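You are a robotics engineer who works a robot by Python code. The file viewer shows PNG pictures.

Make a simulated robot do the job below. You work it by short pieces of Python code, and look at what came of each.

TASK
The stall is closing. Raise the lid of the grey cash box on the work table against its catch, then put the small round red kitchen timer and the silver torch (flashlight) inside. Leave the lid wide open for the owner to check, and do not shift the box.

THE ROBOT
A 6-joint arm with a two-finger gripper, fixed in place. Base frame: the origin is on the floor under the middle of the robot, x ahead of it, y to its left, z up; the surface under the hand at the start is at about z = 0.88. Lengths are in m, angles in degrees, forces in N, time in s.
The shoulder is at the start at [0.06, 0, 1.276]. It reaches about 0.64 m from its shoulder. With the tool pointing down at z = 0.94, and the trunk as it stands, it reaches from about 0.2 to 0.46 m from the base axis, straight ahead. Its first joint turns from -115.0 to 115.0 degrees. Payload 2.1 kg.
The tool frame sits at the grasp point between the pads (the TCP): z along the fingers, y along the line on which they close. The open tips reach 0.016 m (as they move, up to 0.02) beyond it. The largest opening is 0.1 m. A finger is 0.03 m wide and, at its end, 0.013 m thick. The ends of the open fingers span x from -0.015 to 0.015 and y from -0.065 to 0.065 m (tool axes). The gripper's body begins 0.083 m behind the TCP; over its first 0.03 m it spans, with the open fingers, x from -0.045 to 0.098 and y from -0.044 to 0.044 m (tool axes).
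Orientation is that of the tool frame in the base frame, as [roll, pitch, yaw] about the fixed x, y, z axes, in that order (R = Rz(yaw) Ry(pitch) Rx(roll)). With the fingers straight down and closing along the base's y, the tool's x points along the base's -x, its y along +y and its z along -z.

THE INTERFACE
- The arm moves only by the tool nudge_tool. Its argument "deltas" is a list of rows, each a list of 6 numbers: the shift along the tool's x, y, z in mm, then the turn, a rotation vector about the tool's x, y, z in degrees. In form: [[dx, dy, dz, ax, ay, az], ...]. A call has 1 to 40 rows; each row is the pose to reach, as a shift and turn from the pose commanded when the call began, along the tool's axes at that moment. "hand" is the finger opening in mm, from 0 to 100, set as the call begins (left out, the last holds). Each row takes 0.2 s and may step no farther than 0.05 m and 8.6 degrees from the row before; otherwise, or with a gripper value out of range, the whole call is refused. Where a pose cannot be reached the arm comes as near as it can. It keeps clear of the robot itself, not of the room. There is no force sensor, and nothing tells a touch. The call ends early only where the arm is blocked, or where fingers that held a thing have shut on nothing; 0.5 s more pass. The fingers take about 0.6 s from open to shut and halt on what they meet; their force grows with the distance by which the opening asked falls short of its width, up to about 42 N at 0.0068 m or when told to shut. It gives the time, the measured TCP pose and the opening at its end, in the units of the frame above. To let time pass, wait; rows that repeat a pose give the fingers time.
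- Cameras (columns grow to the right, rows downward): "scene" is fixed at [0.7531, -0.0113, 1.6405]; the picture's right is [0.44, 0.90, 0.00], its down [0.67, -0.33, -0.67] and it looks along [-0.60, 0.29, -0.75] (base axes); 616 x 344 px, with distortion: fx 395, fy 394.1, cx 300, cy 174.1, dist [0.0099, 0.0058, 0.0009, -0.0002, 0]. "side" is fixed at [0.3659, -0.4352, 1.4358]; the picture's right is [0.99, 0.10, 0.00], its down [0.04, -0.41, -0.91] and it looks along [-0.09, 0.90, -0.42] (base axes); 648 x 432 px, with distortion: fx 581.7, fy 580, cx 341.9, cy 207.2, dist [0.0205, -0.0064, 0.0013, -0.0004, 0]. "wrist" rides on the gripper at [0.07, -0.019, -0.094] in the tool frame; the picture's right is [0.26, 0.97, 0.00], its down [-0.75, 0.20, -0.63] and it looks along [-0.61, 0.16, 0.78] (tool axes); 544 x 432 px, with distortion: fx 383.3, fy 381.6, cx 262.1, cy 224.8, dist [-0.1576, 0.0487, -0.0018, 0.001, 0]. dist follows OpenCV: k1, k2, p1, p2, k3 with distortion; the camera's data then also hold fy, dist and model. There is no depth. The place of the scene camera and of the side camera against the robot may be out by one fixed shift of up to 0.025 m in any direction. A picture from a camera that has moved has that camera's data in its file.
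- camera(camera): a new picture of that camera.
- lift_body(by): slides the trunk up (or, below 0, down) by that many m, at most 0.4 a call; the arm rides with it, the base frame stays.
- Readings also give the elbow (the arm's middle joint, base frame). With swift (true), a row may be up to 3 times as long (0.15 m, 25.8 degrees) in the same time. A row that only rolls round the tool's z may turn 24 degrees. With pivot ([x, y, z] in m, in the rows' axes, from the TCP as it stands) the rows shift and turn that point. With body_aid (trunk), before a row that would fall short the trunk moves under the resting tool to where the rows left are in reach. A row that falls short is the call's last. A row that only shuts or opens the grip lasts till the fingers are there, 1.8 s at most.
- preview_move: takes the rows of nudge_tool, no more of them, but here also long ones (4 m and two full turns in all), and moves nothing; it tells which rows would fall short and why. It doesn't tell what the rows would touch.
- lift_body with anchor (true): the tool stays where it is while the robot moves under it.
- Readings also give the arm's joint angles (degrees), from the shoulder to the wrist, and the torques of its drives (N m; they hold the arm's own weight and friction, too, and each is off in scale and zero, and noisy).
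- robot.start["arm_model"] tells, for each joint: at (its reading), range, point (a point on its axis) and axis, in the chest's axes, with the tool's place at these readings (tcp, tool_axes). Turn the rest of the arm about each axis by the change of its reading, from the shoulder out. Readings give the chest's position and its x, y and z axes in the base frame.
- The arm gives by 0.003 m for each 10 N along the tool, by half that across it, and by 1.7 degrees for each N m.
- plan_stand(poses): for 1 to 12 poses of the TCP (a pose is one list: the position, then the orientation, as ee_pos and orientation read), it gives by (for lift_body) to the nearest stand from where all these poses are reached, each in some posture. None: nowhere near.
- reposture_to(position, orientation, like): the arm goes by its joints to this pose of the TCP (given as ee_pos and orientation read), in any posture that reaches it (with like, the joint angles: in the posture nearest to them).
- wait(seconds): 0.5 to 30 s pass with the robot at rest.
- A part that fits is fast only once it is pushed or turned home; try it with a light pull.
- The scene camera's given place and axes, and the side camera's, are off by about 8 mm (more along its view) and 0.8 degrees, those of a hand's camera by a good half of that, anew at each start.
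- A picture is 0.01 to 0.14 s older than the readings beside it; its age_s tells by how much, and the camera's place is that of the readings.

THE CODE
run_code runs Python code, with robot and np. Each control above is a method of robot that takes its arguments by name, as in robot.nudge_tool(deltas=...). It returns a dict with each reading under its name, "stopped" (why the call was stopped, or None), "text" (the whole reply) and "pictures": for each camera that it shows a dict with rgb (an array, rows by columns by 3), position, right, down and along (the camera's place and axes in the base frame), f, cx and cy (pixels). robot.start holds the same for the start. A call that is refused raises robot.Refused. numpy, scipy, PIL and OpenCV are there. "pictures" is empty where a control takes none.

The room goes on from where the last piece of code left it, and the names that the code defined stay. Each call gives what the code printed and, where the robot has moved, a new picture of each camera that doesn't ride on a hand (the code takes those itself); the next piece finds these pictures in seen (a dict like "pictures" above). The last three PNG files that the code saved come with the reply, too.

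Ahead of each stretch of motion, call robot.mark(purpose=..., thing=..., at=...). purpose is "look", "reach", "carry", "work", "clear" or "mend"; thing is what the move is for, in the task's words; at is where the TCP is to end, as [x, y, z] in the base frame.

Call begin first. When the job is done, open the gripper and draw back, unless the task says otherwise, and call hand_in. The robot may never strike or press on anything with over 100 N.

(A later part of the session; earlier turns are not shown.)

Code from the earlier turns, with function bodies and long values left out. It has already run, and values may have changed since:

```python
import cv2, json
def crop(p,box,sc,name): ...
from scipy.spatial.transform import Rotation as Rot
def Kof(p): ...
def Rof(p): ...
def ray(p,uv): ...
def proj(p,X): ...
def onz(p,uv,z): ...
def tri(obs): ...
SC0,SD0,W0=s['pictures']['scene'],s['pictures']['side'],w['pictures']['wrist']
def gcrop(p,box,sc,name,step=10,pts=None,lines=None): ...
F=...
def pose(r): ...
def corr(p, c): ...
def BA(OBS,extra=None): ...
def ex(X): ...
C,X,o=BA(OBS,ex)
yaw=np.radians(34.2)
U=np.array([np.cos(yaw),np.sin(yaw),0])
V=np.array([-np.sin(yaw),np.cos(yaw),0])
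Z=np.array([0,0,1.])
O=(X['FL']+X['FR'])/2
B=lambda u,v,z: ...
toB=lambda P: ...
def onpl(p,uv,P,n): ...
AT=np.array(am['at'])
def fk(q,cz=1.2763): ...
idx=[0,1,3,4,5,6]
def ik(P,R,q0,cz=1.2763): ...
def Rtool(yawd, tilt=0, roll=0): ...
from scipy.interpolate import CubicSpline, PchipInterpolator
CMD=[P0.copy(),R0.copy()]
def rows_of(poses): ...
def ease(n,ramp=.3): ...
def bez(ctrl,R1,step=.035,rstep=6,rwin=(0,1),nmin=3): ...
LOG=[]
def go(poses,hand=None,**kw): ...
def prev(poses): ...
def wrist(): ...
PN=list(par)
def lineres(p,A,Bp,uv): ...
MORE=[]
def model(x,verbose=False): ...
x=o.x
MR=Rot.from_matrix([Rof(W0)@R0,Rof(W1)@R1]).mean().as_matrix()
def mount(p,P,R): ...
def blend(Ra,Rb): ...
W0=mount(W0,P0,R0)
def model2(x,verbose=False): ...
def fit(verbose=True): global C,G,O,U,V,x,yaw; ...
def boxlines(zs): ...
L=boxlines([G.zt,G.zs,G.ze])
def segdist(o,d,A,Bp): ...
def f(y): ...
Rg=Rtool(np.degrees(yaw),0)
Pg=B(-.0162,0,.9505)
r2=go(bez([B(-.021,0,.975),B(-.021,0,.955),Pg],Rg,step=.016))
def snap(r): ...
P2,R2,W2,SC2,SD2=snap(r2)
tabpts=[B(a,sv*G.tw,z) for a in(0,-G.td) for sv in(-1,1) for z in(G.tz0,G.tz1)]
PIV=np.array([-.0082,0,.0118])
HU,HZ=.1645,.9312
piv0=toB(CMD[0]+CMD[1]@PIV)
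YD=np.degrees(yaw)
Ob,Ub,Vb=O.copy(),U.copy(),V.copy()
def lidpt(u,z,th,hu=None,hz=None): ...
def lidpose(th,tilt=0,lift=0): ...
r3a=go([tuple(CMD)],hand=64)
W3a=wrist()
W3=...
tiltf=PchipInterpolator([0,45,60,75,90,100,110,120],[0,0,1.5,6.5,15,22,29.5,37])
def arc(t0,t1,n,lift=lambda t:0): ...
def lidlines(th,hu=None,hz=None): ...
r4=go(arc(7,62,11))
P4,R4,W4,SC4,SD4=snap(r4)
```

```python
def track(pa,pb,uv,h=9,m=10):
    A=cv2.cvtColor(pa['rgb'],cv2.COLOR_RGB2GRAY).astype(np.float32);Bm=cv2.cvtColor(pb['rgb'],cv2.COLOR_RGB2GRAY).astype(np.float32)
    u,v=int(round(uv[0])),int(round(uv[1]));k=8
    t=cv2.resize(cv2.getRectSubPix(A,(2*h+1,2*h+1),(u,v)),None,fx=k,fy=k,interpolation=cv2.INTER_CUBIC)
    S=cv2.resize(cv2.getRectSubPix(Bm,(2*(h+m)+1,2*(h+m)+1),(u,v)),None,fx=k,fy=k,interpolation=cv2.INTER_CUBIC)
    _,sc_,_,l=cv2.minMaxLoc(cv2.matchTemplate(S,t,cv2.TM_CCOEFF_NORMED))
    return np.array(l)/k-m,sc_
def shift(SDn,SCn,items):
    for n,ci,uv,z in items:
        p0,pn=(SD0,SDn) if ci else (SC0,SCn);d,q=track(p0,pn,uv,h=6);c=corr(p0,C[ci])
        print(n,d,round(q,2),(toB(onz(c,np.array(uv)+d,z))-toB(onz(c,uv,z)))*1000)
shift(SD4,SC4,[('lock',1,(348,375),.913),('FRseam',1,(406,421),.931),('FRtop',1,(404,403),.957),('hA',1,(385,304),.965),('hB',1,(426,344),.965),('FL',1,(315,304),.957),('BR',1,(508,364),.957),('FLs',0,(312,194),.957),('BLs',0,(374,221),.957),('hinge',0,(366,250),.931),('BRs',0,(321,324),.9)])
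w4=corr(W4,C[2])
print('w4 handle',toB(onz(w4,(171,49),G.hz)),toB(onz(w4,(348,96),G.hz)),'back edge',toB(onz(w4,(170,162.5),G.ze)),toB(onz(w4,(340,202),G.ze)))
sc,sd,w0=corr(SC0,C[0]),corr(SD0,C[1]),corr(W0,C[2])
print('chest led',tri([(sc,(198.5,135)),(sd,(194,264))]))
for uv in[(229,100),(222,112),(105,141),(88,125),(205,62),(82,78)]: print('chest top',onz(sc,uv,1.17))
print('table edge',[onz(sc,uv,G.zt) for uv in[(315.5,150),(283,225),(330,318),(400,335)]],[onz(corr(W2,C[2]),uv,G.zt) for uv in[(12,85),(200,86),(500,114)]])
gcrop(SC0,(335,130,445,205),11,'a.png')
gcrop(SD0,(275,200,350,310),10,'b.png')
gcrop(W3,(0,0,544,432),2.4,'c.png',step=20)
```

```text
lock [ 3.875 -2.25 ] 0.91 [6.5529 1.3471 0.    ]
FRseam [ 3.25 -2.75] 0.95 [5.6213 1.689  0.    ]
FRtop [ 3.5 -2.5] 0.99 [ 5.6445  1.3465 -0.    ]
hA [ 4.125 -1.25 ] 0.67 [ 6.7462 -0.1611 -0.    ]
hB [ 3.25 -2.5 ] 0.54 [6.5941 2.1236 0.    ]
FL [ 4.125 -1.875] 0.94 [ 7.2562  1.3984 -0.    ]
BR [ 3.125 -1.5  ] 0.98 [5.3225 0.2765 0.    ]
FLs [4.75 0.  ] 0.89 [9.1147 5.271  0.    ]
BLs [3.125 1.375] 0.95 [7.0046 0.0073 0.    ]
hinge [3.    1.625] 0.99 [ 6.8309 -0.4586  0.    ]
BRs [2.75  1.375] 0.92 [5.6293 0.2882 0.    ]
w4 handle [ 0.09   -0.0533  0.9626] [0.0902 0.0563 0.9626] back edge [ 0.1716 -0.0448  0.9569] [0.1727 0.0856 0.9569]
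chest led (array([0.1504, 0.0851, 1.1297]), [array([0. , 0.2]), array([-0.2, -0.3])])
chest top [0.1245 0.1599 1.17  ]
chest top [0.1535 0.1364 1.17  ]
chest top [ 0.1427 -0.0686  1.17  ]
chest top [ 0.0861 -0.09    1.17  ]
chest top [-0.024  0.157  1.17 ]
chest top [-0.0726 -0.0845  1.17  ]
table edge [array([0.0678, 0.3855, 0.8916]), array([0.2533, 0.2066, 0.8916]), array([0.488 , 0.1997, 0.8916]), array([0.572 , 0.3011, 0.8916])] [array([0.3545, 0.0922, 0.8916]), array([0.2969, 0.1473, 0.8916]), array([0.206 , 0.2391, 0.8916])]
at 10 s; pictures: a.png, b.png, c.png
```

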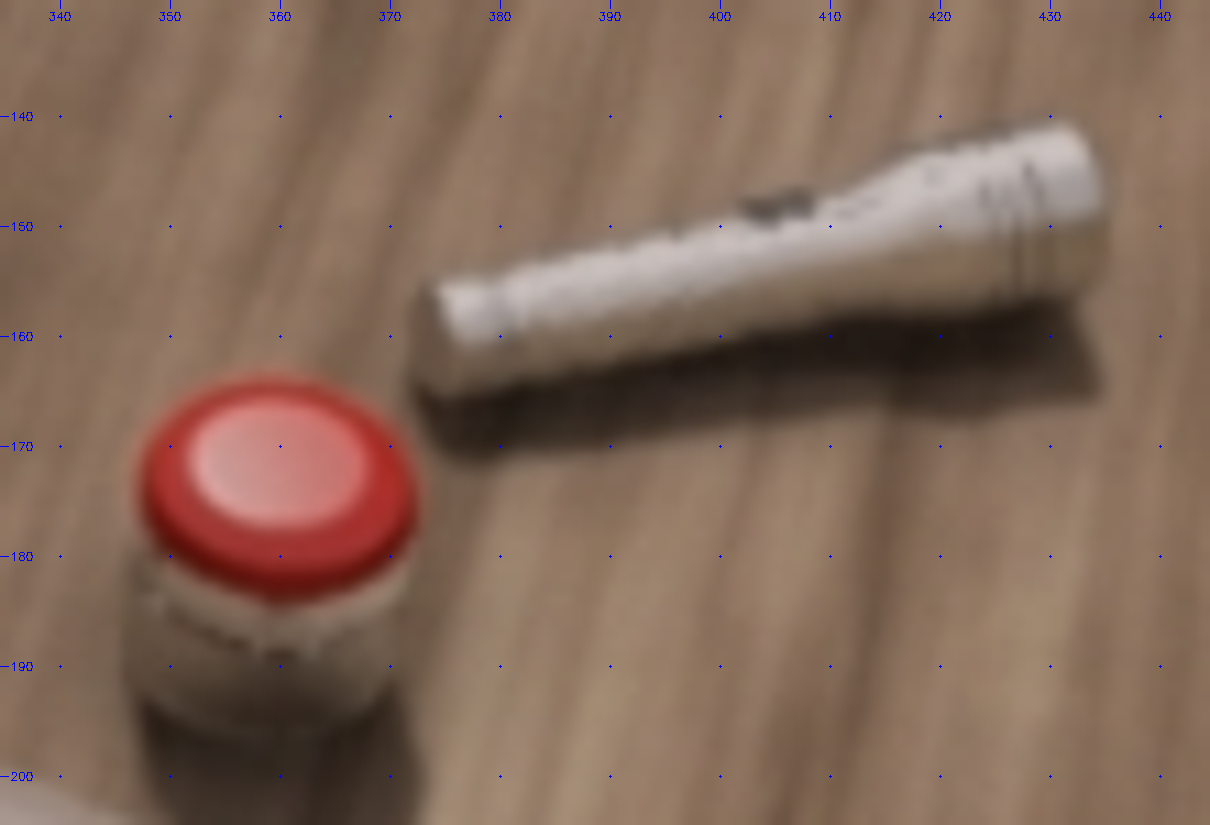

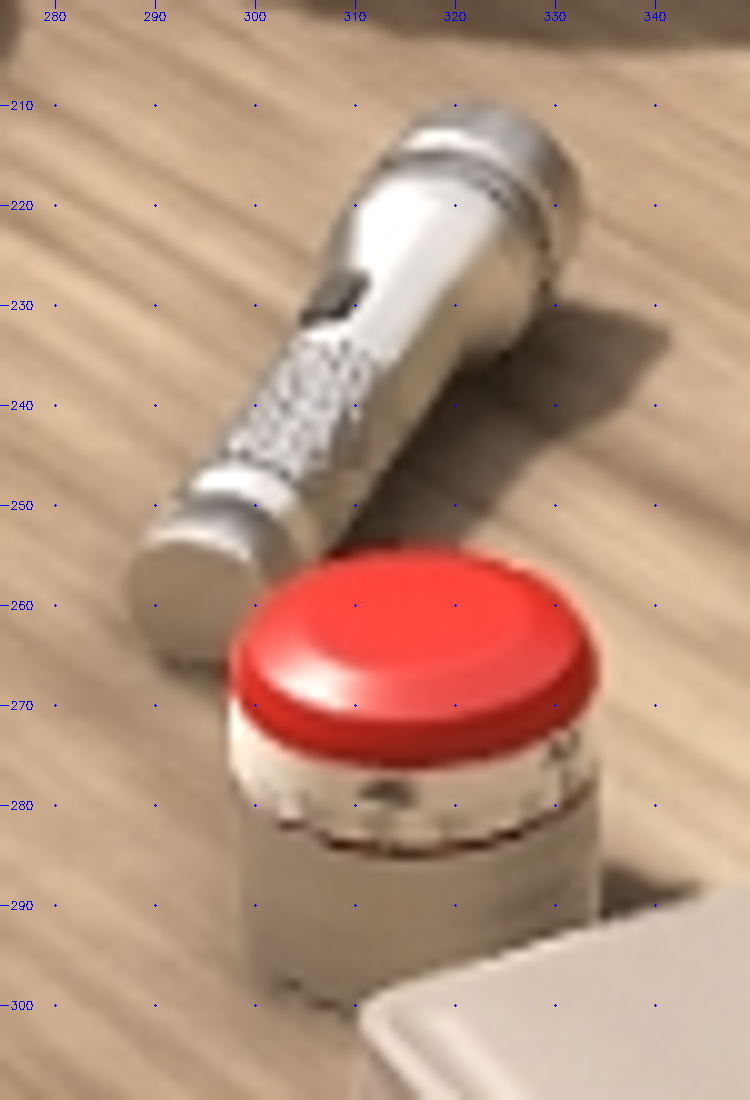

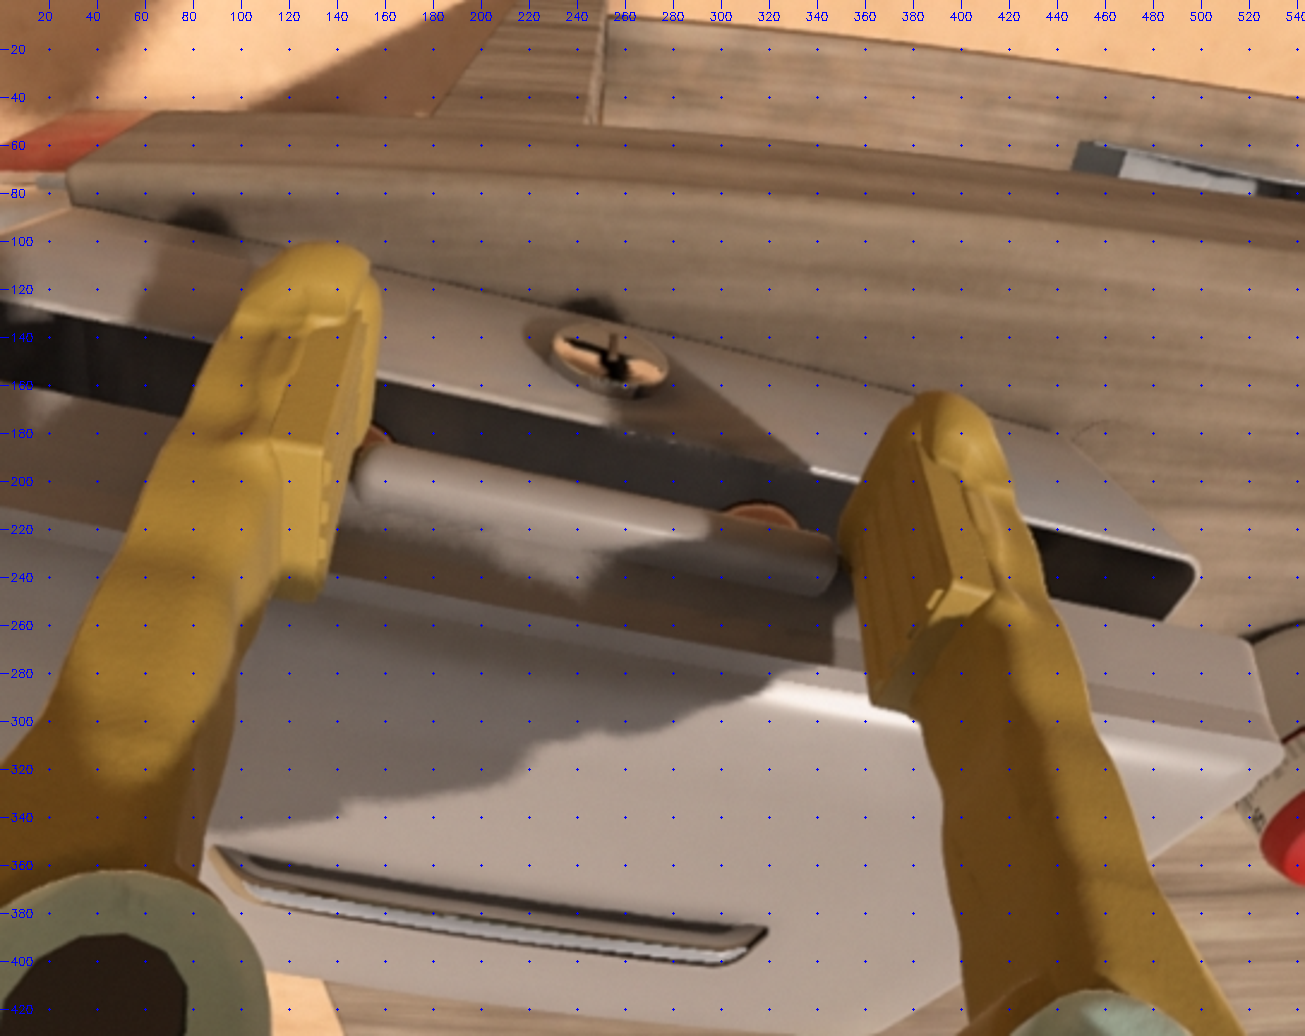

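```python
def more1(C,G,b,pt,ln,fr,si):
    w2,w3,w4,sd=corr(W2,C[2]),corr(W3,C[2]),corr(W4,C[2]),corr(SD0,C[1])
    pt('lock2',w2,b(G.lu,0,G.lz),(251.5,174),1.2);pt('lock3',w3,b(G.lu,0,G.lz),(254.3,147.3),1.2)
    ln('bot2',w2,*fr(0,G.zt),[(140,128.5),(200,141.7),(320,169.3),(380,184)],1.2)
    ln('seam2',w2,*fr(0,G.zs),[(130,185.3),(145,189),(352,231),(364,233.7)],1.5)
    ln('edge2',w2,*fr(0,G.ze),[(125,233.5),(240,255.3),(360,276.5)],1.2)
    pt('tr2',w2,b(0,-G.tw,G.tz1),(147.5,208),1.5);pt('tr2',w2,b(0,G.tw,G.tz1),(343,248),1.5)
    ln('tf2',w2,*fr(-G.td+.0004,G.tz0+.001),[(170,185.3),(250,201),(330,218.7)],1.2)
    ln('bot3',w3,*fr(0,G.zt),[(160,111.3),(200,120.5),(300,143.7),(370,162)],1.2)
    pt('h4',w4,b(G.D/2+.006,-G.hv+.0006,G.hz),(171,49),1.5);pt('h4',w4,b(G.D/2+.0067,G.hv+.0006,G.hz),(348,96),1.5)
    pt('tip4',sd,P4+R4@[0,.0395,.0125],(390.3,231),.7);pt('tip4',sd,P4+R4@[0,-.0395,.0125],(426.2,258),.7)
MORE[:]=[more1];fit()
O_start,yaw_start=O.copy(),yaw
sc,sd,w0=corr(SC0,C[0]),corr(SD0,C[1]),corr(W0,C[2])
print('tail',tri([(sd,(293.8,259.5)),(sc,(373.5,160)),(w0,(415,83))]))
print('head',tri([(sd,(322.3,220)),(sc,(433.5,148.5)),(w0,(508,137))]))
print('timer top',tri([(sd,(316,261)),(sc,(359.8,171.7)),(w0,(345,118.5))]))
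```

```text
tip sd0 [-0.4  0.5]; tip sd1 [-0.2 -0.1]; tip sc0 [-0.   0.4]; tip sc1 [ 0.2 -0.6]; tip sd0 [ 0.3 -0.2]; tip sd1 [-0.1 -0. ]; tip sc0 [0.1 0. ]; tip sc1 [0.2 0.1]; pad1 [-0.1  0.1]; pad1 [ 0.3 -0.2]; pad1 [ 0.2 -0.1]; pad1 [-0.   0.2]; pad0 [ 0.1 -0.1]; pad0 [-0.4  0.5]; pad0 [-0.2 -0.3]; hA [ 0.  -0.9]; hB [-0.5  0.7]; hA [ 0.2 -0. ]; hB [-0.5  0.3]; hA [ 0.1 -0.6]; hB [-0.3  1. ]; hA [-2.2  2.8]; hB [0.4 2.8]; lock [-0.2 -0.2]; lock [ 0.9 -0.3]; lock [0.1 0.4]; timer [-0.2  0.5]; timer [-1.1  0.2]; timer [0.2 0.7]; sw [-0.3  0. ]; sw [-0.1  0.2]; sw [0.2 0.2]; seamF sd [ 0.2 -0.1 -0.3 -0. ]; seamF w1 [-0.5 -1.   0.1 -0.7 -0.3 -0.1]; botF sd [-0.7 -0.2 -1.4]; botF w1 [ 0.1  0.4  0.   0.2 -0.2]; botF w0 [1.5 0.9 1.5]; edgeF w1 [ 0.4 -0.2  0.4 -0.4  0.3 -0.4  0.2]; edgeF w0 [-0.7 -0.9 -0.7]; edgeF sd [ 0.3  0.1 -0.1]; seamR sd [ 0.4 -0.3]; edgeR sd [0.7 0.1]; botR sd [ 0.1 -0.3]; botR sc [-0.3  0.2]; BL [ 0.7 -0.8]; BL [ 0.5 -0.1]; BL [0.5 0.7]; BL [-0.6 -0.2]; FL [-0.4 -0.2]; FL [-1.8 -0.4]; FL [-0.3 -0.4]; FL [ 1.4 -0.1]; BR [0.8 0.2]; BR [0.7 1.3]; BR [-0.3 -0. ]; FR [-1.  -0.6]; FR [-0.2 -0.4]; hinge [ 0.5 -0.1 -0.  -0.2]; tabroot [-0.7  0.7]; tabroot [-1.4  0. ]; tabroot sd [0.1 0.4]; tabroot sd [-0.4  0.5]; tabroot w0 [0.4 0.4]; tabfront w1 [-0.2 -0.5  0.8]; tabfront w0 [0.  0.7]; tabend [0.  0.2]; lock2 [ 1.3 -0.1]; lock3 [ 0.  -0.3]; bot2 [-1.2 -1.  -0.8 -0.5]; seam2 [2.2 2.8 2.2 2.4]; edge2 [ 0.4  0.2 -0.3]; tr2 [0.2 0.6]; tr2 [ 0.5 -0.7]; tf2 [ 0.2 -0.6  0.2]; bot3 [0.3 0.6 0.4 1.1]; h4 [-0.2 -3.6]; h4 [-1.1 -3. ]; tip4 [0.6 0.1]; tip4 [ 0.7 -0.4]; 
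33.94339930518073
[[ 0.0157 -0.0163  0.0214  0.007  -0.0004 -0.0045]
 [-0.0094 -0.0085  0.0228 -0.0058  0.0015  0.0014]
 [-0.0001  0.0036  0.0047 -0.0051  0.0008  0.0009]]
{'ox': (0.3022, 0.0006), 'oy': (0.1843, 0.0008), 'yaw': (0.6, 0.0028), 'D': (0.1635, 0.001), 'Wh': (0.1229, 0.0006), 'zt': (0.8914, 0.0013), 'zs': (0.9312, 0.0012), 'ze': (0.9568, 0.0011), 'tw': (0.0343, 0.0004), 'td': (0.0079, 0.0005), 'tz1': (0.9432, 0.0011), 'tz0': (0.9372, 0.0013), 'lu': (-0.003, 0.0007), 'lz': (0.9127, 0.0016), 'hz': (0.9631, 0.0013), 'hv': (0.0541, 0.0005), 'pw': (0.0105, 0.0003), 'py1': (0.0376, 0.0007), 'pz1': (-0.0205, 0.001), 'py0': (0.0433, 0.0009), 'pz0': (-0.0216, 0.0011), 'hu': (0.1678, 0.0014), 'hgz': (0.9312, 0.0016), 'tx': (0.2223, 0.0016), 'ty': (0.4222, 0.0018), 'tz': (0.9381, 0.0027), 'sx': (0.1832, 0.0015), 'sy': (0.5883, 0.0028), 'sz': (0.9134, 0.0033)}
tail (array([0.1711, 0.5025, 0.8956]), [array([ 0.3, -0.4]), array([-0. ,  0.2]), array([-0. , -0.7])])
head (array([0.2008, 0.6729, 0.8922]), [array([0.1, 0.7]), array([-0.8,  0.1]), array([1.6, 1.4])])
timer top (array([0.2242, 0.4221, 0.9412]), [array([-0. ,  0.2]), array([ 0. , -0.1]), array([-0. ,  0.2])])
at 10 s; pictures: none, as the robot has not moved
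```

```python
newp=dict(ax=.172,ay=.495,bx=.205,by=.65,r1=.0125,r2=.021,cx=.77,cy=.51,tr=.03)
PN+=list(newp);x=np.r_[x,list(newp.values())]
EXTRA=[]
def cyl(p,A,Bp,r,uvs):
    out=[]
    for uv in uvs:
        o,d=ray(p,uv);n=np.cross(d,Bp-A);n/=np.linalg.norm(n);out.append((abs((A-o)@n)-r)/np.linalg.norm((A+Bp)/2-o)*p['f'])
    return out
def more2(C,G,b,pt,ln,fr,si):
    sc,sd,w0,w4=corr(SC0,C[0]),corr(SD0,C[1]),corr(W0,C[2]),corr(W4,C[2])
    A=np.array([G.ax,G.ay,G.zt+G.r1]);Bq=np.array([G.bx,G.by,G.zt+G.r2+.001])
    pt('tail',sd,A,(293.8,259.5),.7);pt('tail',w0,A,(415,83),1.5);pt('tail',sc,A,(373.5,160),1.5)
    pt('head',sc,Bq,(433.5,148.5),1.5);pt('head',sd,Bq,(322.3,220),1)
    pt('corner',w0,[G.cx,G.cy,G.zt],(281,352.5));pt('corner',w4,[G.cx,G.cy,G.zt],(179,363))
    T0=np.array([G.tx,G.ty,G.zt]);T1=T0+[0,0,.05]
    EXTRA[:]=cyl(w0,A,Bq,G.r1,[(440,84.5),(470,106.5),(430,106),(465,129.5)])+cyl(sc,A,Bq,G.r1,[(385,152.3),(400,149.5),(385,163.5),(400,160.3)])+cyl(sd,A,Bq,G.r1,[(297,240.5),(317,241.5)])\
      +cyl(w0,A,Bq,G.r2,[(505,120),(485,148.5)])+cyl(sc,A,Bq,G.r2,[(427,141.3),(428,157)])\
      +cyl(sd,T0,T1,G.tr,[(297.3,268),(334.2,266)])+cyl(sc,T0,T1,G.tr,[(347.2,174),(372.5,176)])+cyl(w0,T0,T1,G.tr,[(318,117),(370.3,110)])
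MORE[:]=[more1,more2]
def model2(x,verbose=False):
    C=x[:18].reshape(3,6)
    a=Rof(SC0).T@C[0,:3];b=Rof(SD0).T@C[1,:3];r=model(x,verbose)
    if verbose: print(np.round(EXTRA,1))
    return np.r_[r,(a-b)/.007,np.array(EXTRA)/.7]
F['timer']=[(359.8,171.7),(316,261),(345,118.5)]
fit()
```

```text
tip sd0 [-0.5  0.2]; tip sd1 [-0.6 -0.4]; tip sc0 [0.3 0.2]; tip sc1 [-0.  -0.7]; tip sd0 [0.4 0.4]; tip sd1 [-0.4  0.1]; tip sc0 [0.3 0.4]; tip sc1 [0.3 0.4]; pad1 [-0.3 -0. ]; pad1 [ 0.1 -0.3]; pad1 [-0.1  0. ]; pad1 [-0.2  0.3]; pad0 [-0.  -0.3]; pad0 [-0.5  0.4]; pad0 [-0.4 -0.2]; hA [ 0.5 -0.4]; hB [-0.4  0.8]; hA [0.4 0.3]; hB [-0.4  0.1]; hA [ 0.3 -0.5]; hB [-0.1  1. ]; hA [-1.9  3.7]; hB [0.2 3.8]; lock [-0.1  0. ]; lock [ 1.1 -0.4]; lock [0.3 0.3]; timer [0.4 0.3]; timer [-0.2  0.1]; timer [0.1 0.3]; sw [-0.5  0.5]; sw [-0.4  0.2]; sw [0.3 0.5]; seamF sd [ 0.3  0.  -0.4 -0.1]; seamF w1 [-0.6 -1.   0.  -0.7 -0.2 -0.1]; botF sd [-0.3  0.1 -1.3]; botF w1 [ 0.2  0.5  0.2  0.3 -0. ]; botF w0 [1.5 0.9 1.5]; edgeF w1 [ 0.3 -0.3  0.4 -0.4  0.3 -0.4  0.2]; edgeF w0 [-0.7 -1.  -0.8]; edgeF sd [ 0.4  0.1 -0.3]; seamR sd [ 0.6 -0.6]; edgeR sd [1. 0.]; botR sd [-0.2 -0.9]; botR sc [-0.7 -0.3]; BL [1.1 0.3]; BL [0.8 1.4]; BL [0.5 0.1]; BL [-0.5 -0.8]; FL [0.3 1. ]; FL [-1.2  0.6]; FL [-0.1 -0.5]; FL [ 0.9 -0.3]; BR [0.6 0.2]; BR [0.4 1.7]; BR [ 0.1 -0.6]; FR [-0.8 -0.6]; FR [-0.2 -0.9]; hinge [ 0.1 -0.4  0.1  0.1]; tabroot [-0.6  0.8]; tabroot [-1.5  0.1]; tabroot sd [0.4 0.5]; tabroot sd [-0.  1.]; tabroot w0 [0.9 0.3]; tabfront w1 [-0.1 -0.4  0.9]; tabfront w0 [0.  0.7]; tabend [0.2 0.3]; lock2 [1.5 0.2]; lock3 [ 0.2 -0.2]; bot2 [-1.1 -0.8 -0.6 -0.3]; seam2 [2.1 2.7 2.1 2.3]; edge2 [ 0.2  0.1 -0.4]; tr2 [0.3 0.9]; tr2 [ 0.4 -0.5]; tf2 [ 0.1 -0.7  0.2]; bot3 [0.4 0.7 0.6 1.3]; h4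 [-0.3 -4. ]; h4 [-0.8 -3.3]; tip4 [0.3 0.1]; tip4 [ 0.4 -0.9]; tail [-0.1 -1.4]; tail [-0.7 -0.2]; tail [-0.3  0.2]; head [-3.4 -0.2]; head [ 0.5 -1.3]; corner [-1.9  0.9]; corner [0.9 0.1]; [ 0.4 -0.9 -0.5  0.2  0.  -0.3  0.4  0.4  0.5  1.9  1.9 -0.1 -0.2  0.4  1.   0.7  0.1  0.3 -0.6 -0.7]

53.538644174516236
[[ 0.0197 -0.0039  0.0221  0.0228 -0.0056 -0.0071]
 [-0.0078 -0.001   0.0225  0.004  -0.0003  0.0015]
 [ 0.      0.0038  0.0062 -0.0055  0.0002  0.0018]]
{'ox': (0.3029, 0.0006), 'oy': (0.1852, 0.0008), 'yaw': (0.5992, 0.0028), 'D': (0.1626, 0.001), 'Wh': (0.1224, 0.0006), 'zt': (0.8904, 0.0013), 'zs': (0.9303, 0.0012), 'ze': (0.9559, 0.0012), 'tw': (0.0342, 0.0004), 'td': (0.008, 0.0005), 'tz1': (0.9425, 0.0012), 'tz0': (0.9365, 0.0013), 'lu': (-0.0034, 0.0007), 'lz': (0.9126, 0.0016), 'hz': (0.9631, 0.0013), 'hv': (0.0539, 0.0005), 'pw': (0.0103, 0.0003), 'py1': (0.037, 0.0007), 'pz1': (-0.0207, 0.0011), 'py0': (0.0426, 0.0009), 'pz0': (-0.0218, 0.0012), 'hu': (0.1659, 0.0014), 'hgz': (0.9303, 0.0016), 'tx': (0.2241, 0.0011), 'ty': (0.4213, 0.0012), 'tz': (0.9443, 0.0022), 'sx': (0.1831, 0.0016), 'sy': (0.5838, 0.0027), 'sz': (0.9199, 0.0031), 'ax': (0.1714, 0.0012), 'ay': (0.4979, 0.0021), 'bx': (0.2042, 0.0018), 'by': (0.6528, 0.0062), 'r1': (0.0137, 0.0005), 'r2': (0.0203, 0.0009), 'cx': (0.7854, 0.0037), 'cy': (0.5131, 0.0029), 'tr': (0.0295, 0.0007)}
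at 10 s; pictures: none, as the robot has not moved
```

```python
O_start,yaw_start=O.copy(),yaw
def setbox(du,dv,dyaw):
    global O,U,V,yaw
    u=np.array([np.cos(yaw_start),np.sin(yaw_start),0]);v=np.array([-u[1],u[0],0])
    O=O_start+du*u+dv*v;yaw=yaw_start+np.radians(dyaw);U=np.array([np.cos(yaw),np.sin(yaw),0]);V=np.array([-U[1],U[0],0])
setbox(.0063,.0006,-.4)
HU,HZ=.1645,G.zs+.0005
def lidframe(th):
    a=np.radians(th);u,z=lidpt(0,G.zs,th)
    return B(u,0,z),np.array([np.cos(a)*U-np.sin(a)*Z,V,np.sin(a)*U+np.cos(a)*Z]).T   # axes d, v, s
def L2W(th,d,v,s_):
    o,M=lidframe(th);return o+M@[d,v,s_]
def sdbox(P,lo,hi):
    c=(np.array(lo)+hi)/2;q=np.abs(P-c)-(np.array(hi)-lo)/2
    return np.linalg.norm(np.maximum(q,0),axis=1)+np.minimum(q.max(axis=1),0)
def lidsd(P,th):
    o,M=lidframe(th);Q=(P-o)@M;H=.028
    return np.min([sdbox(Q,[0,-G.Wh,0],[.003,G.Wh,H]),sdbox(Q,[0,-G.Wh,H-.004],[G.D,G.Wh,H]),sdbox(Q,[0,G.Wh-.003,0],[G.D,G.Wh,H]),sdbox(Q,[0,-G.Wh,0],[G.D,-G.Wh+.003,H]),
       sdbox(Q,[-G.td,-G.tw,G.tz0-G.zs],[0,G.tw,G.tz1-G.zs]),sdbox(Q,[G.D/2-.004,-.056,H],[G.D/2+.004,.056,H+.014])],axis=0)
def basesd(P):
    Q=(P-O)@np.array([U,V,Z]).T;return sdbox(Q,[0,-G.Wh,G.zt],[G.D,G.Wh,G.zs])
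CY,CZ,CX=.0493,.0111,.0085
def finger(sy):
    c=np.array([0,sy*CY,CZ]);al=np.radians(10);e=np.array([0,-sy*np.sin(al),-np.cos(al)]);n=np.cross([1,0,0],e)
    cap=np.array([c+[xx,0,0] for xx in np.linspace(-CX,CX,9)])
    ring=[(xx,yy) for xx in np.linspace(-.0105,.0105,5) for yy in(-.0065,.0065)]
    box=np.array([c+l*e+[xx,0,0]+yy*n for l in np.arange(0,.08,.001) for xx,yy in ring])
    return cap,box
FA,FB=finger(-1),finger(1)
def grid(lo,hi,n=5): return np.array(np.meshgrid(*[np.linspace(a,b,n) for a,b in zip(lo,hi)])).reshape(3,-1).T
BODY=np.r_[grid([-.045,-.044,-.15],[.035,.044,-.08]),grid([.055,-.04,-.125],[.098,0,-.083])]
def fsd(F_,P,R,fn): return min(fn(P+F_[0]@R.T).min()-.0065,fn(P+F_[1]@R.T).min())
def Rh(t,rho,psi):
    # lean outward by t, roll so that the left finger is lower by rho, then turn the right finger outward by psi about the leaned axis
    return Rot.from_euler('ZYZX',[np.degrees(yaw),-t,psi,-rho],degrees=True).as_matrix()@np.diag([-1.,1,-1])
SA=np.array([-CX,-CY,CZ]);SB=np.array([-CX,CY,CZ]);VA=-.019
def hook(th,t,rho,n=.0095,ds=0):
    R=Rh(t,rho,0);return L2W(th,-n,VA,G.tz0-G.zs-.0063+ds)-R@SA,R
def onB(th,t,rho,psi,dB,vB):
    R=Rh(t,rho,psi);s_=-.06
    for i in range(60):
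        P=L2W(th,dB,vB,s_)-R@SB;g=fsd(FB,P,R,lambda Q:lidsd(Q,th))
        if g<.0002:break
        s_+=g
    return P,R
def report(keys,cz,q=None):
    q=np.array(LOG[-1]['joint angles']) if q is None else q
    for th,(P,R) in keys:
        q,e=ik(P,R,q,cz);o,M=lidframe(th);fn=lambda Q:lidsd(Q,th)
        print(f'{th:5.1f}',(toB(P)*1000).round(0),'A',((P+R@SA-o)@M*1000).round(0),'B',((P+R@SB-o)@M*1000).round(0),'gapA %.1f gapB %.1f body %.0f base %.1f'%(1e3*fsd(FA,P,R,fn),1e3*fsd(FB,P,R,fn),1e3*fn(P+BODY@R.T).min(),1e3*min(fsd(FA,P,R,basesd),fsd(FB,P,R,basesd))),q[idx].round(0),round(e,1))
for cz in(1.2,1.16,1.13):
    print(cz)
    K=[(th,hook(th,t,rho)) for th,t,rho in[(0,15,8),(8,15,10),(20,15,17),(35,15,22),(48,17,23)]]
    K+=[(th,onB(th,t,rho,psi,dB,.072)) for th,t,rho,psi,dB in[(54,21,24,0,.018),(58,24,24,15,.018),(62,26,23,35,.02),(66,27,14,52,.025),(72,28,3,60,.035),(80,29,-4,62,.045)]]
    report(K,cz)
```

```text
1.2
Traceback (most recent call last):
  File "code19", line 54, in <module>
    K=[(th,hook(th,t,rho)) for th,t,rho in[(0,15,8),(8,15,10),(20,15,17),(35,15,22),(48,17,23)]]
           ~~~~^^^^^^^^^^
  File "code19", line 39, in hook
    R=Rh(t,rho,0);return L2W(th,-n,VA,G.tz0-G.zs-.0063+ds)-R@SA,R
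  File "code19", line 36, in Rh
    return Rot.from_euler('ZYZX',[np.degrees(yaw),-t,psi,-rho],degrees=True).as_matrix()@np.diag([-1.,1,-1])
           ~~~~~~~~~~~~~~^^^^^^^^^^^^^^^^^^^^^^^^^^^^^^^^^^^^^^^^^^^^^^^^^^^
ValueError: Expected axis specification to be a non-empty string of upto 3 characters, got ZYZX
at 10 s; pictures: none, as the robot has not moved
```

```python
def Rh(t,rho,psi):
    return (Rot.from_euler('Z',yaw)*Rot.from_euler('YZX',[-t,psi,-rho],degrees=True)).as_matrix()@np.diag([-1.,1,-1])
for cz in(1.2,1.16,1.13):
    print(cz)
    K=[(th,hook(th,t,rho)) for th,t,rho in[(0,15,8),(8,15,10),(20,15,17),(35,15,22),(48,17,23)]]
    K+=[(th,onB(th,t,rho,psi,dB,.072)) for th,t,rho,psi,dB in[(54,21,24,0,.018),(58,24,24,15,.018),(62,26,23,35,.02),(66,27,14,52,.025),(72,28,3,60,.035),(80,29,-4,62,.045)]]
    report(K,cz)
```

```text
1.2
  0.0 [-19.  31. 932.] A [ -9. -19.  -0.] B [ -6.  79. -13.] gapA -0.0 gapB 7.2 body 52 base -0.6 [-53.  45. 122. -85.  12. 104.] 0.0
  8.0 [-17.  31. 955.] A [ -9. -19.  -0.] B [ -3.  78. -16.] gapA -0.0 gapB 6.8 body 51 base 1.8 [-54.  40. 122. -65.  16.  84.] 0.0
 20.0 [ -6.  31. 984.] A [-10. -19.  -0.] B [  7.  75. -24.] gapA -0.0 gapB 5.9 body 43 base 21.9 [-59.  38. 115. -49.  29.  71.] 0.0
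 35.0 [  15.   31. 1020.] A [-10. -19.  -0.] B [ 19.  72. -24.] gapA -0.0 gapB 4.2 body 40 base 53.2 [-60.  37. 105. -41.  43.  60.] 0.0
 48.0 [  42.   31. 1049.] A [-10. -19.  -0.] B [ 25.  72. -16.] gapA -0.0 gapB 2.2 body 45 base 81.1 [-59.  37.  96. -38.  49.  54.] 0.0
 54.0 [  54.   31. 1070.] A [-21. -18.   3.] B [18. 72. -7.] gapA 6.5 gapB 0.1 body 59 base 102.0 [-59.  35.  94. -41.  51.  57.] 0.0
 58.0 [  72.   31. 1081.] A [-18. -15.  23.] B [18. 72. -5.] gapA 5.4 gapB 0.2 body 63 base 108.6 [-60.  32. 100. -53.  44.  54.] 0.0
 62.0 [  95.   34. 1090.] A [-17.  -2.  50.] B [20. 72. -4.] gapA 12.3 gapB 0.1 body 65 base 113.5 [-58.  30. 105. -69.  35.  49.] 0.0
 66.0 [ 120.   38. 1090.] A [-3. 13. 70.] B [25. 72. -4.] gapA 23.7 gapB 0.0 body 65 base 114.9 [-51.  31. 100. -54.  23.  13.] 0.0
 72.0 [ 147.   40. 1082.] A [15. 23. 78.] B [35. 72. -5.] gapA 26.6 gapB 0.1 body 53 base 111.6 [-45.  40.  81. -14.  30. -39.] 0.0
 80.0 [ 173.   41. 1074.] A [23. 26. 82.] B [45. 72. -2.] gapA 25.5 gapB -0.0 body 40 base 107.4 [-42.  53.  55.  -2.  46. -54.] 0.0
1.16
  0.0 [-19.  31. 932.] A [ -9. -19.  -0.] B [ -6.  79. -13.] gapA -0.0 gapB 7.2 body 52 base -0.6 [-53.  35. 124. -55.  15.  73.] 0.0
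  8.0 [-17.  31. 955.] A [ -9. -19.  -0.] B [ -3.  78. -16.] gapA -0.0 gapB 6.8 body 51 base 1.8 [-54.  31. 123. -44.  21.  62.] 0.0
 20.0 [ -6.  31. 984.] A [-10. -19.  -0.] B [  7.  75. -24.] gapA -0.0 gapB 5.9 body 43 base 21.9 [-59.  30. 115. -39.  35.  60.] 0.0
 35.0 [  15.   31. 1020.] A [-10. -19.  -0.] B [ 19.  72. -24.] gapA -0.0 gapB 4.2 body 40 base 53.2 [-60.  31. 103. -36.  49.  53.] 0.0
 48.0 [  42.   31. 1049.] A [-10. -19.  -0.] B [ 25.  72. -16.] gapA -0.0 gapB 2.2 body 45 base 81.1 [-59.  32.  92. -34.  56.  48.] 0.0
 54.0 [  54.   31. 1070.] A [-21. -18.   3.] B [18. 72. -7.] gapA 6.5 gapB 0.1 body 59 base 102.0 [-59.  30.  90. -37.  58.  50.] 0.0
 58.0 [  72.   31. 1081.] A [-18. -15.  23.] B [18. 72. -5.] gapA 5.4 gapB 0.2 body 63 base 108.6 [-60.  27.  96. -47.  50.  45.] 0.0
 62.0 [  95.   34. 1090.] A [-17.  -2.  50.] B [20. 72. -4.] gapA 12.3 gapB 0.1 body 65 base 113.5 [-58.  25. 101. -58.  40.  36.] 0.0
 66.0 [ 120.   38. 1090.] A [-3. 13. 70.] B [25. 72. -4.] gapA 23.7 gapB 0.0 body 65 base 114.9 [-51.  26.  96. -40.  29.  -3.] 0.0
 72.0 [ 147.   40. 1082.] A [15. 23. 78.] B [35. 72. -5.] gapA 26.6 gapB 0.1 body 53 base 111.6 [-45.  36.  75. -11.  39. -42.] 0.0
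 80.0 [ 173.   41. 1074.] A [23. 26. 82.] B [45. 72. -2.] gapA 25.5 gapB -0.0 body 40 base 107.4 [-42.  51.  47.  -2.  56. -54.] 0.0
1.13
  0.0 [-19.  31. 932.] A [ -9. -19.  -0.] B [ -6.  79. -13.] gapA -0.0 gapB 7.2 body 52 base -0.6 [-53.  28. 124. -39.  20.  56.] 0.0
  8.0 [-17.  31. 955.] A [ -9. -19.  -0.] B [ -3.  78. -16.] gapA -0.0 gapB 6.8 body 51 base 1.8 [-54.  25. 122. -34.  27.  51.] 0.0
 20.0 [ -6.  31. 984.] A [-10. -19.  -0.] B [  7.  75. -24.] gapA -0.0 gapB 5.9 body 43 base 21.9 [-59.  25. 113. -34.  41.  53.] 0.0
 35.0 [  15.   31. 1020.] A [-10. -19.  -0.] B [ 19.  72. -24.] gapA -0.0 gapB 4.2 body 40 base 53.2 [-60.  26. 100. -33.  55.  48.] 0.0
 48.0 [  42.   31. 1049.] A [-10. -19.  -0.] B [ 25.  72. -16.] gapA -0.0 gapB 2.2 body 45 base 81.1 [-59.  29.  89. -32.  62.  43.] 0.0
 54.0 [  54.   31. 1070.] A [-21. -18.   3.] B [18. 72. -7.] gapA 6.5 gapB 0.1 body 59 base 102.0 [-59.  28.  86. -35.  63.  45.] 0.0
 58.0 [  72.   31. 1081.] A [-18. -15.  23.] B [18. 72. -5.] gapA 5.4 gapB 0.2 body 63 base 108.6 [-60.  24.  92. -43.  55.  39.] 0.0
 62.0 [  95.   34. 1090.] A [-17.  -2.  50.] B [20. 72. -4.] gapA 12.3 gapB 0.1 body 65 base 113.5 [-58.  22.  97. -51.  44.  27.] 0.0
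 66.0 [ 120.   38. 1090.] A [-3. 13. 70.] B [25. 72. -4.] gapA 23.7 gapB 0.0 body 65 base 114.9 [-51.  24.  91. -33.  35. -11.] 0.0
 72.0 [ 147.   40. 1082.] A [15. 23. 78.] B [35. 72. -5.] gapA 26.6 gapB 0.1 body 53 base 111.6 [-45.  35.  69. -10.  46. -44.] 0.0
 80.0 [ 173.   41. 1074.] A [23. 26. 82.] B [45. 72. -2.] gapA 25.5 gapB -0.0 body 40 base 107.4 [-42.  53.  35.  -2.  66. -54.] 0.0
at 10 s; pictures: none, as the robot has not moved
```

```python
VA=-.021
def hook(th,t,rho,n=.0095,ds=0,psi=0):
    R=Rh(t,rho,psi);return L2W(th,-n,VA,G.tz0-G.zs-.0063+ds)-R@SA,R
DZ=.135
K=[(0,hook(0,6,3,.021,.04,1)),(0,hook(0,9,3,.02,0,1)),(0,hook(0,14,3,.0095,-.004,1)),(8,hook(8,15,6)),(20,hook(20,15,14)),(35,hook(35,15,21)),(48,hook(48,17,23))]
report(K,1.2763-DZ)
prev([(P+[0,0,DZ],R) for _,(P,R) in K])
for t in(18,22,26):
    P,R=hook(0,t,3);prev([(K[0][1][0]+[0,0,DZ],K[0][1][1]),(P+[0,0,DZ],R)])
```

```text
0.0 [-31.  29. 978.] A [-21. -21.  40.] B [-22.  77.  35.] gapA 17.6 gapB 16.6 body 100 base 34.5 [-47.  23. 118.  -8.  35.  18.] 0.0
  0.0 [-31.  29. 937.] A [-20. -21.  -0.] B [-21.  77.  -6.] gapA 7.0 gapB 15.1 body 62 base 13.5 [-47.  29. 123. -14.  21.  26.] 0.0
  0.0 [-21.  29. 932.] A [-10. -21.  -4.] B [-10.  77. -10.] gapA 1.9 gapB 7.3 body 57 base 3.0 [-48.  30. 126. -29.  13.  41.] 0.0
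  8.0 [-18.  29. 958.] A [-10. -21.  -0.] B [ -5.  77. -10.] gapA -0.0 gapB 4.6 body 59 base 8.5 [-51.  25. 124. -30.  21.  45.] 0.0
 20.0 [ -7.  30. 986.] A [-10. -21.  -0.] B [  4.  75. -20.] gapA -0.0 gapB 5.9 body 49 base 26.8 [-56.  24. 116. -33.  36.  50.] 0.0
 35.0 [  15.   29. 1021.] A [-10. -21.  -0.] B [ 18.  71. -23.] gapA -0.0 gapB 4.2 body 42 base 54.7 [-59.  27. 102. -33.  52.  49.] 0.0
 48.0 [  42.   29. 1049.] A [-10. -21.  -0.] B [ 25.  70. -16.] gapA -0.0 gapB 2.2 body 45 base 81.1 [-58.  29.  90. -33.  59.  45.] 0.0
7 every row is in reach
2 every row is in reach
2 would fall short: row 2 (row 2: the arm can't take that pose from this posture; short by 0.008 m and 3.0 degrees; another posture of the arm reaches the last pose; with body_aid the robot looks for a place from which the rows are in reach)
2 would fall short: row 2 (row 2: the arm can't take that pose from this posture; short by 0.013 m and 6.0 degrees; another posture of the arm reaches the last pose; with body_aid the robot looks for a place from which the rows are in reach)
at 10 s; pictures: scene, side
```

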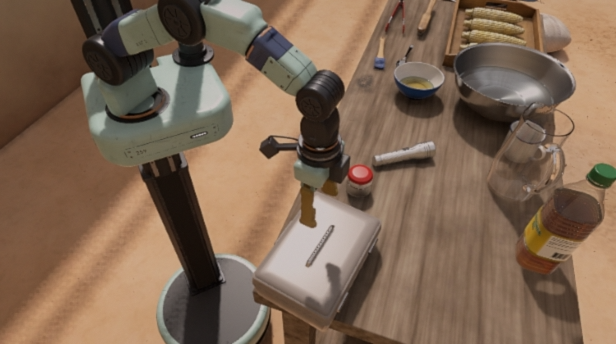

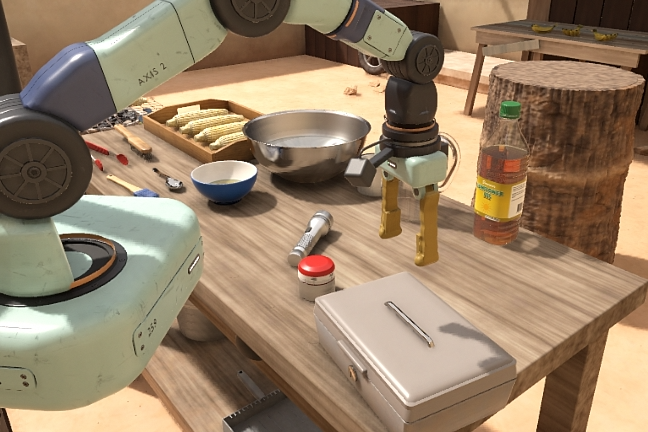

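```python
robot.mark(purpose='mend',thing='lid of the grey cash box',at=list(map(float,hook(0,14,3,.0095,-.004,1)[0])))
P,R=hook(0,10,3,.021,.008,1)
r5a=go(bez([P+[0,0,DZ]],R,step=.035),hand=82)
def trunk(by,**kw):
    r=robot.lift_body(by=by,**kw);LOG.append(r)
    if not kw.get('anchor'): CMD[0]=CMD[0]+[0,0,by]
    print(r['text']);P,R=pose(r);print('meas-cmd',(toB(P)-toB(CMD[0]))*1000,np.degrees(Rot.from_matrix(CMD[1].T@R).as_rotvec()));return r
r5=trunk(-DZ)
P5,R5,W5,SC5,SD5=snap(r5)
def tabp(th=0): return [L2W(th,a,sv*G.tw,z-G.zs) for a in(0,-G.td) for sv in(-1,1) for z in(G.tz0,G.tz1)]
gcrop(corr(W5,C[2]),(0,40,544,400),2.6,'a.png',step=20,pts=tabp()+[B(G.lu,0,G.lz)],lines=boxlines([G.zt,G.zs,G.ze]))
gcrop(corr(SD5,C[1]),(290,300,400,410),10,'b.png',pts=[P5+R5@[sx*.0082,sy*.0493,.0111] for sx in(-1,1) for sy in(-1,1)]+tabp())
gcrop(W5,(80,90,440,330),4,'c.png')
```

```text
t: 11.2
ee_pos: [0.2653, 0.1957, 1.0796]
orientation: [-176.8, 10.2, -145.1]
gripper_width: 0.0825
joint angles: [-47.7, 26.4, 0.0, 124.7, -15.6, 20.3, 27.3]
joint torques: [-0.31, -4.23, 0.37, -2.5, 0.1, -0.13, -0.09]
elbow: [0.146, 0.0909, 1.4596]
joints allow a turn about the tool's z of: [20.0, -200.0]
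trunk travel left (down, up): [-0.911, 0.079]
chest position: [0.0005, 0.0015, 1.2763]
chest axes: [[1.0, 0.0, -0.0002], [0.0, 1.0, -0.0002], [0.0002, 0.0002, 1.0]]
stopped None | meas-cmd mm (box axes) [ 0.0897  0.4284 -0.3417] deg [ 0.0316 -0.1988  0.0554] box [-0.0316  0.0291  1.0796]
t: 13.3
ee_pos: [0.2639, 0.1967, 0.9457]
orientation: [-176.8, 10.1, -145.1]
gripper_width: 0.0825
joint angles: [-47.8, 26.4, 0.0, 124.5, -15.3, 20.7, 27.1]
joint torques: [-0.54, -4.39, 0.45, -2.31, -0.01, -0.28, -0.03]
elbow: [0.1434, 0.0919, 1.3222]
trunk travel left (down, up): [-0.776, 0.214]
chest position: [-0.0006, -0.0002, 1.1398]
chest axes: [[1.0, 0.0, 0.0001], [0.0, 1.0, -0.0002], [-0.0001, 0.0002, 1.0]]
meas-cmd [-0.5137  2.0395  0.7583] [ 0.0315 -0.0989  0.0499]
at 13 s; pictures: scene, side, a.png, b.png, c.png
```

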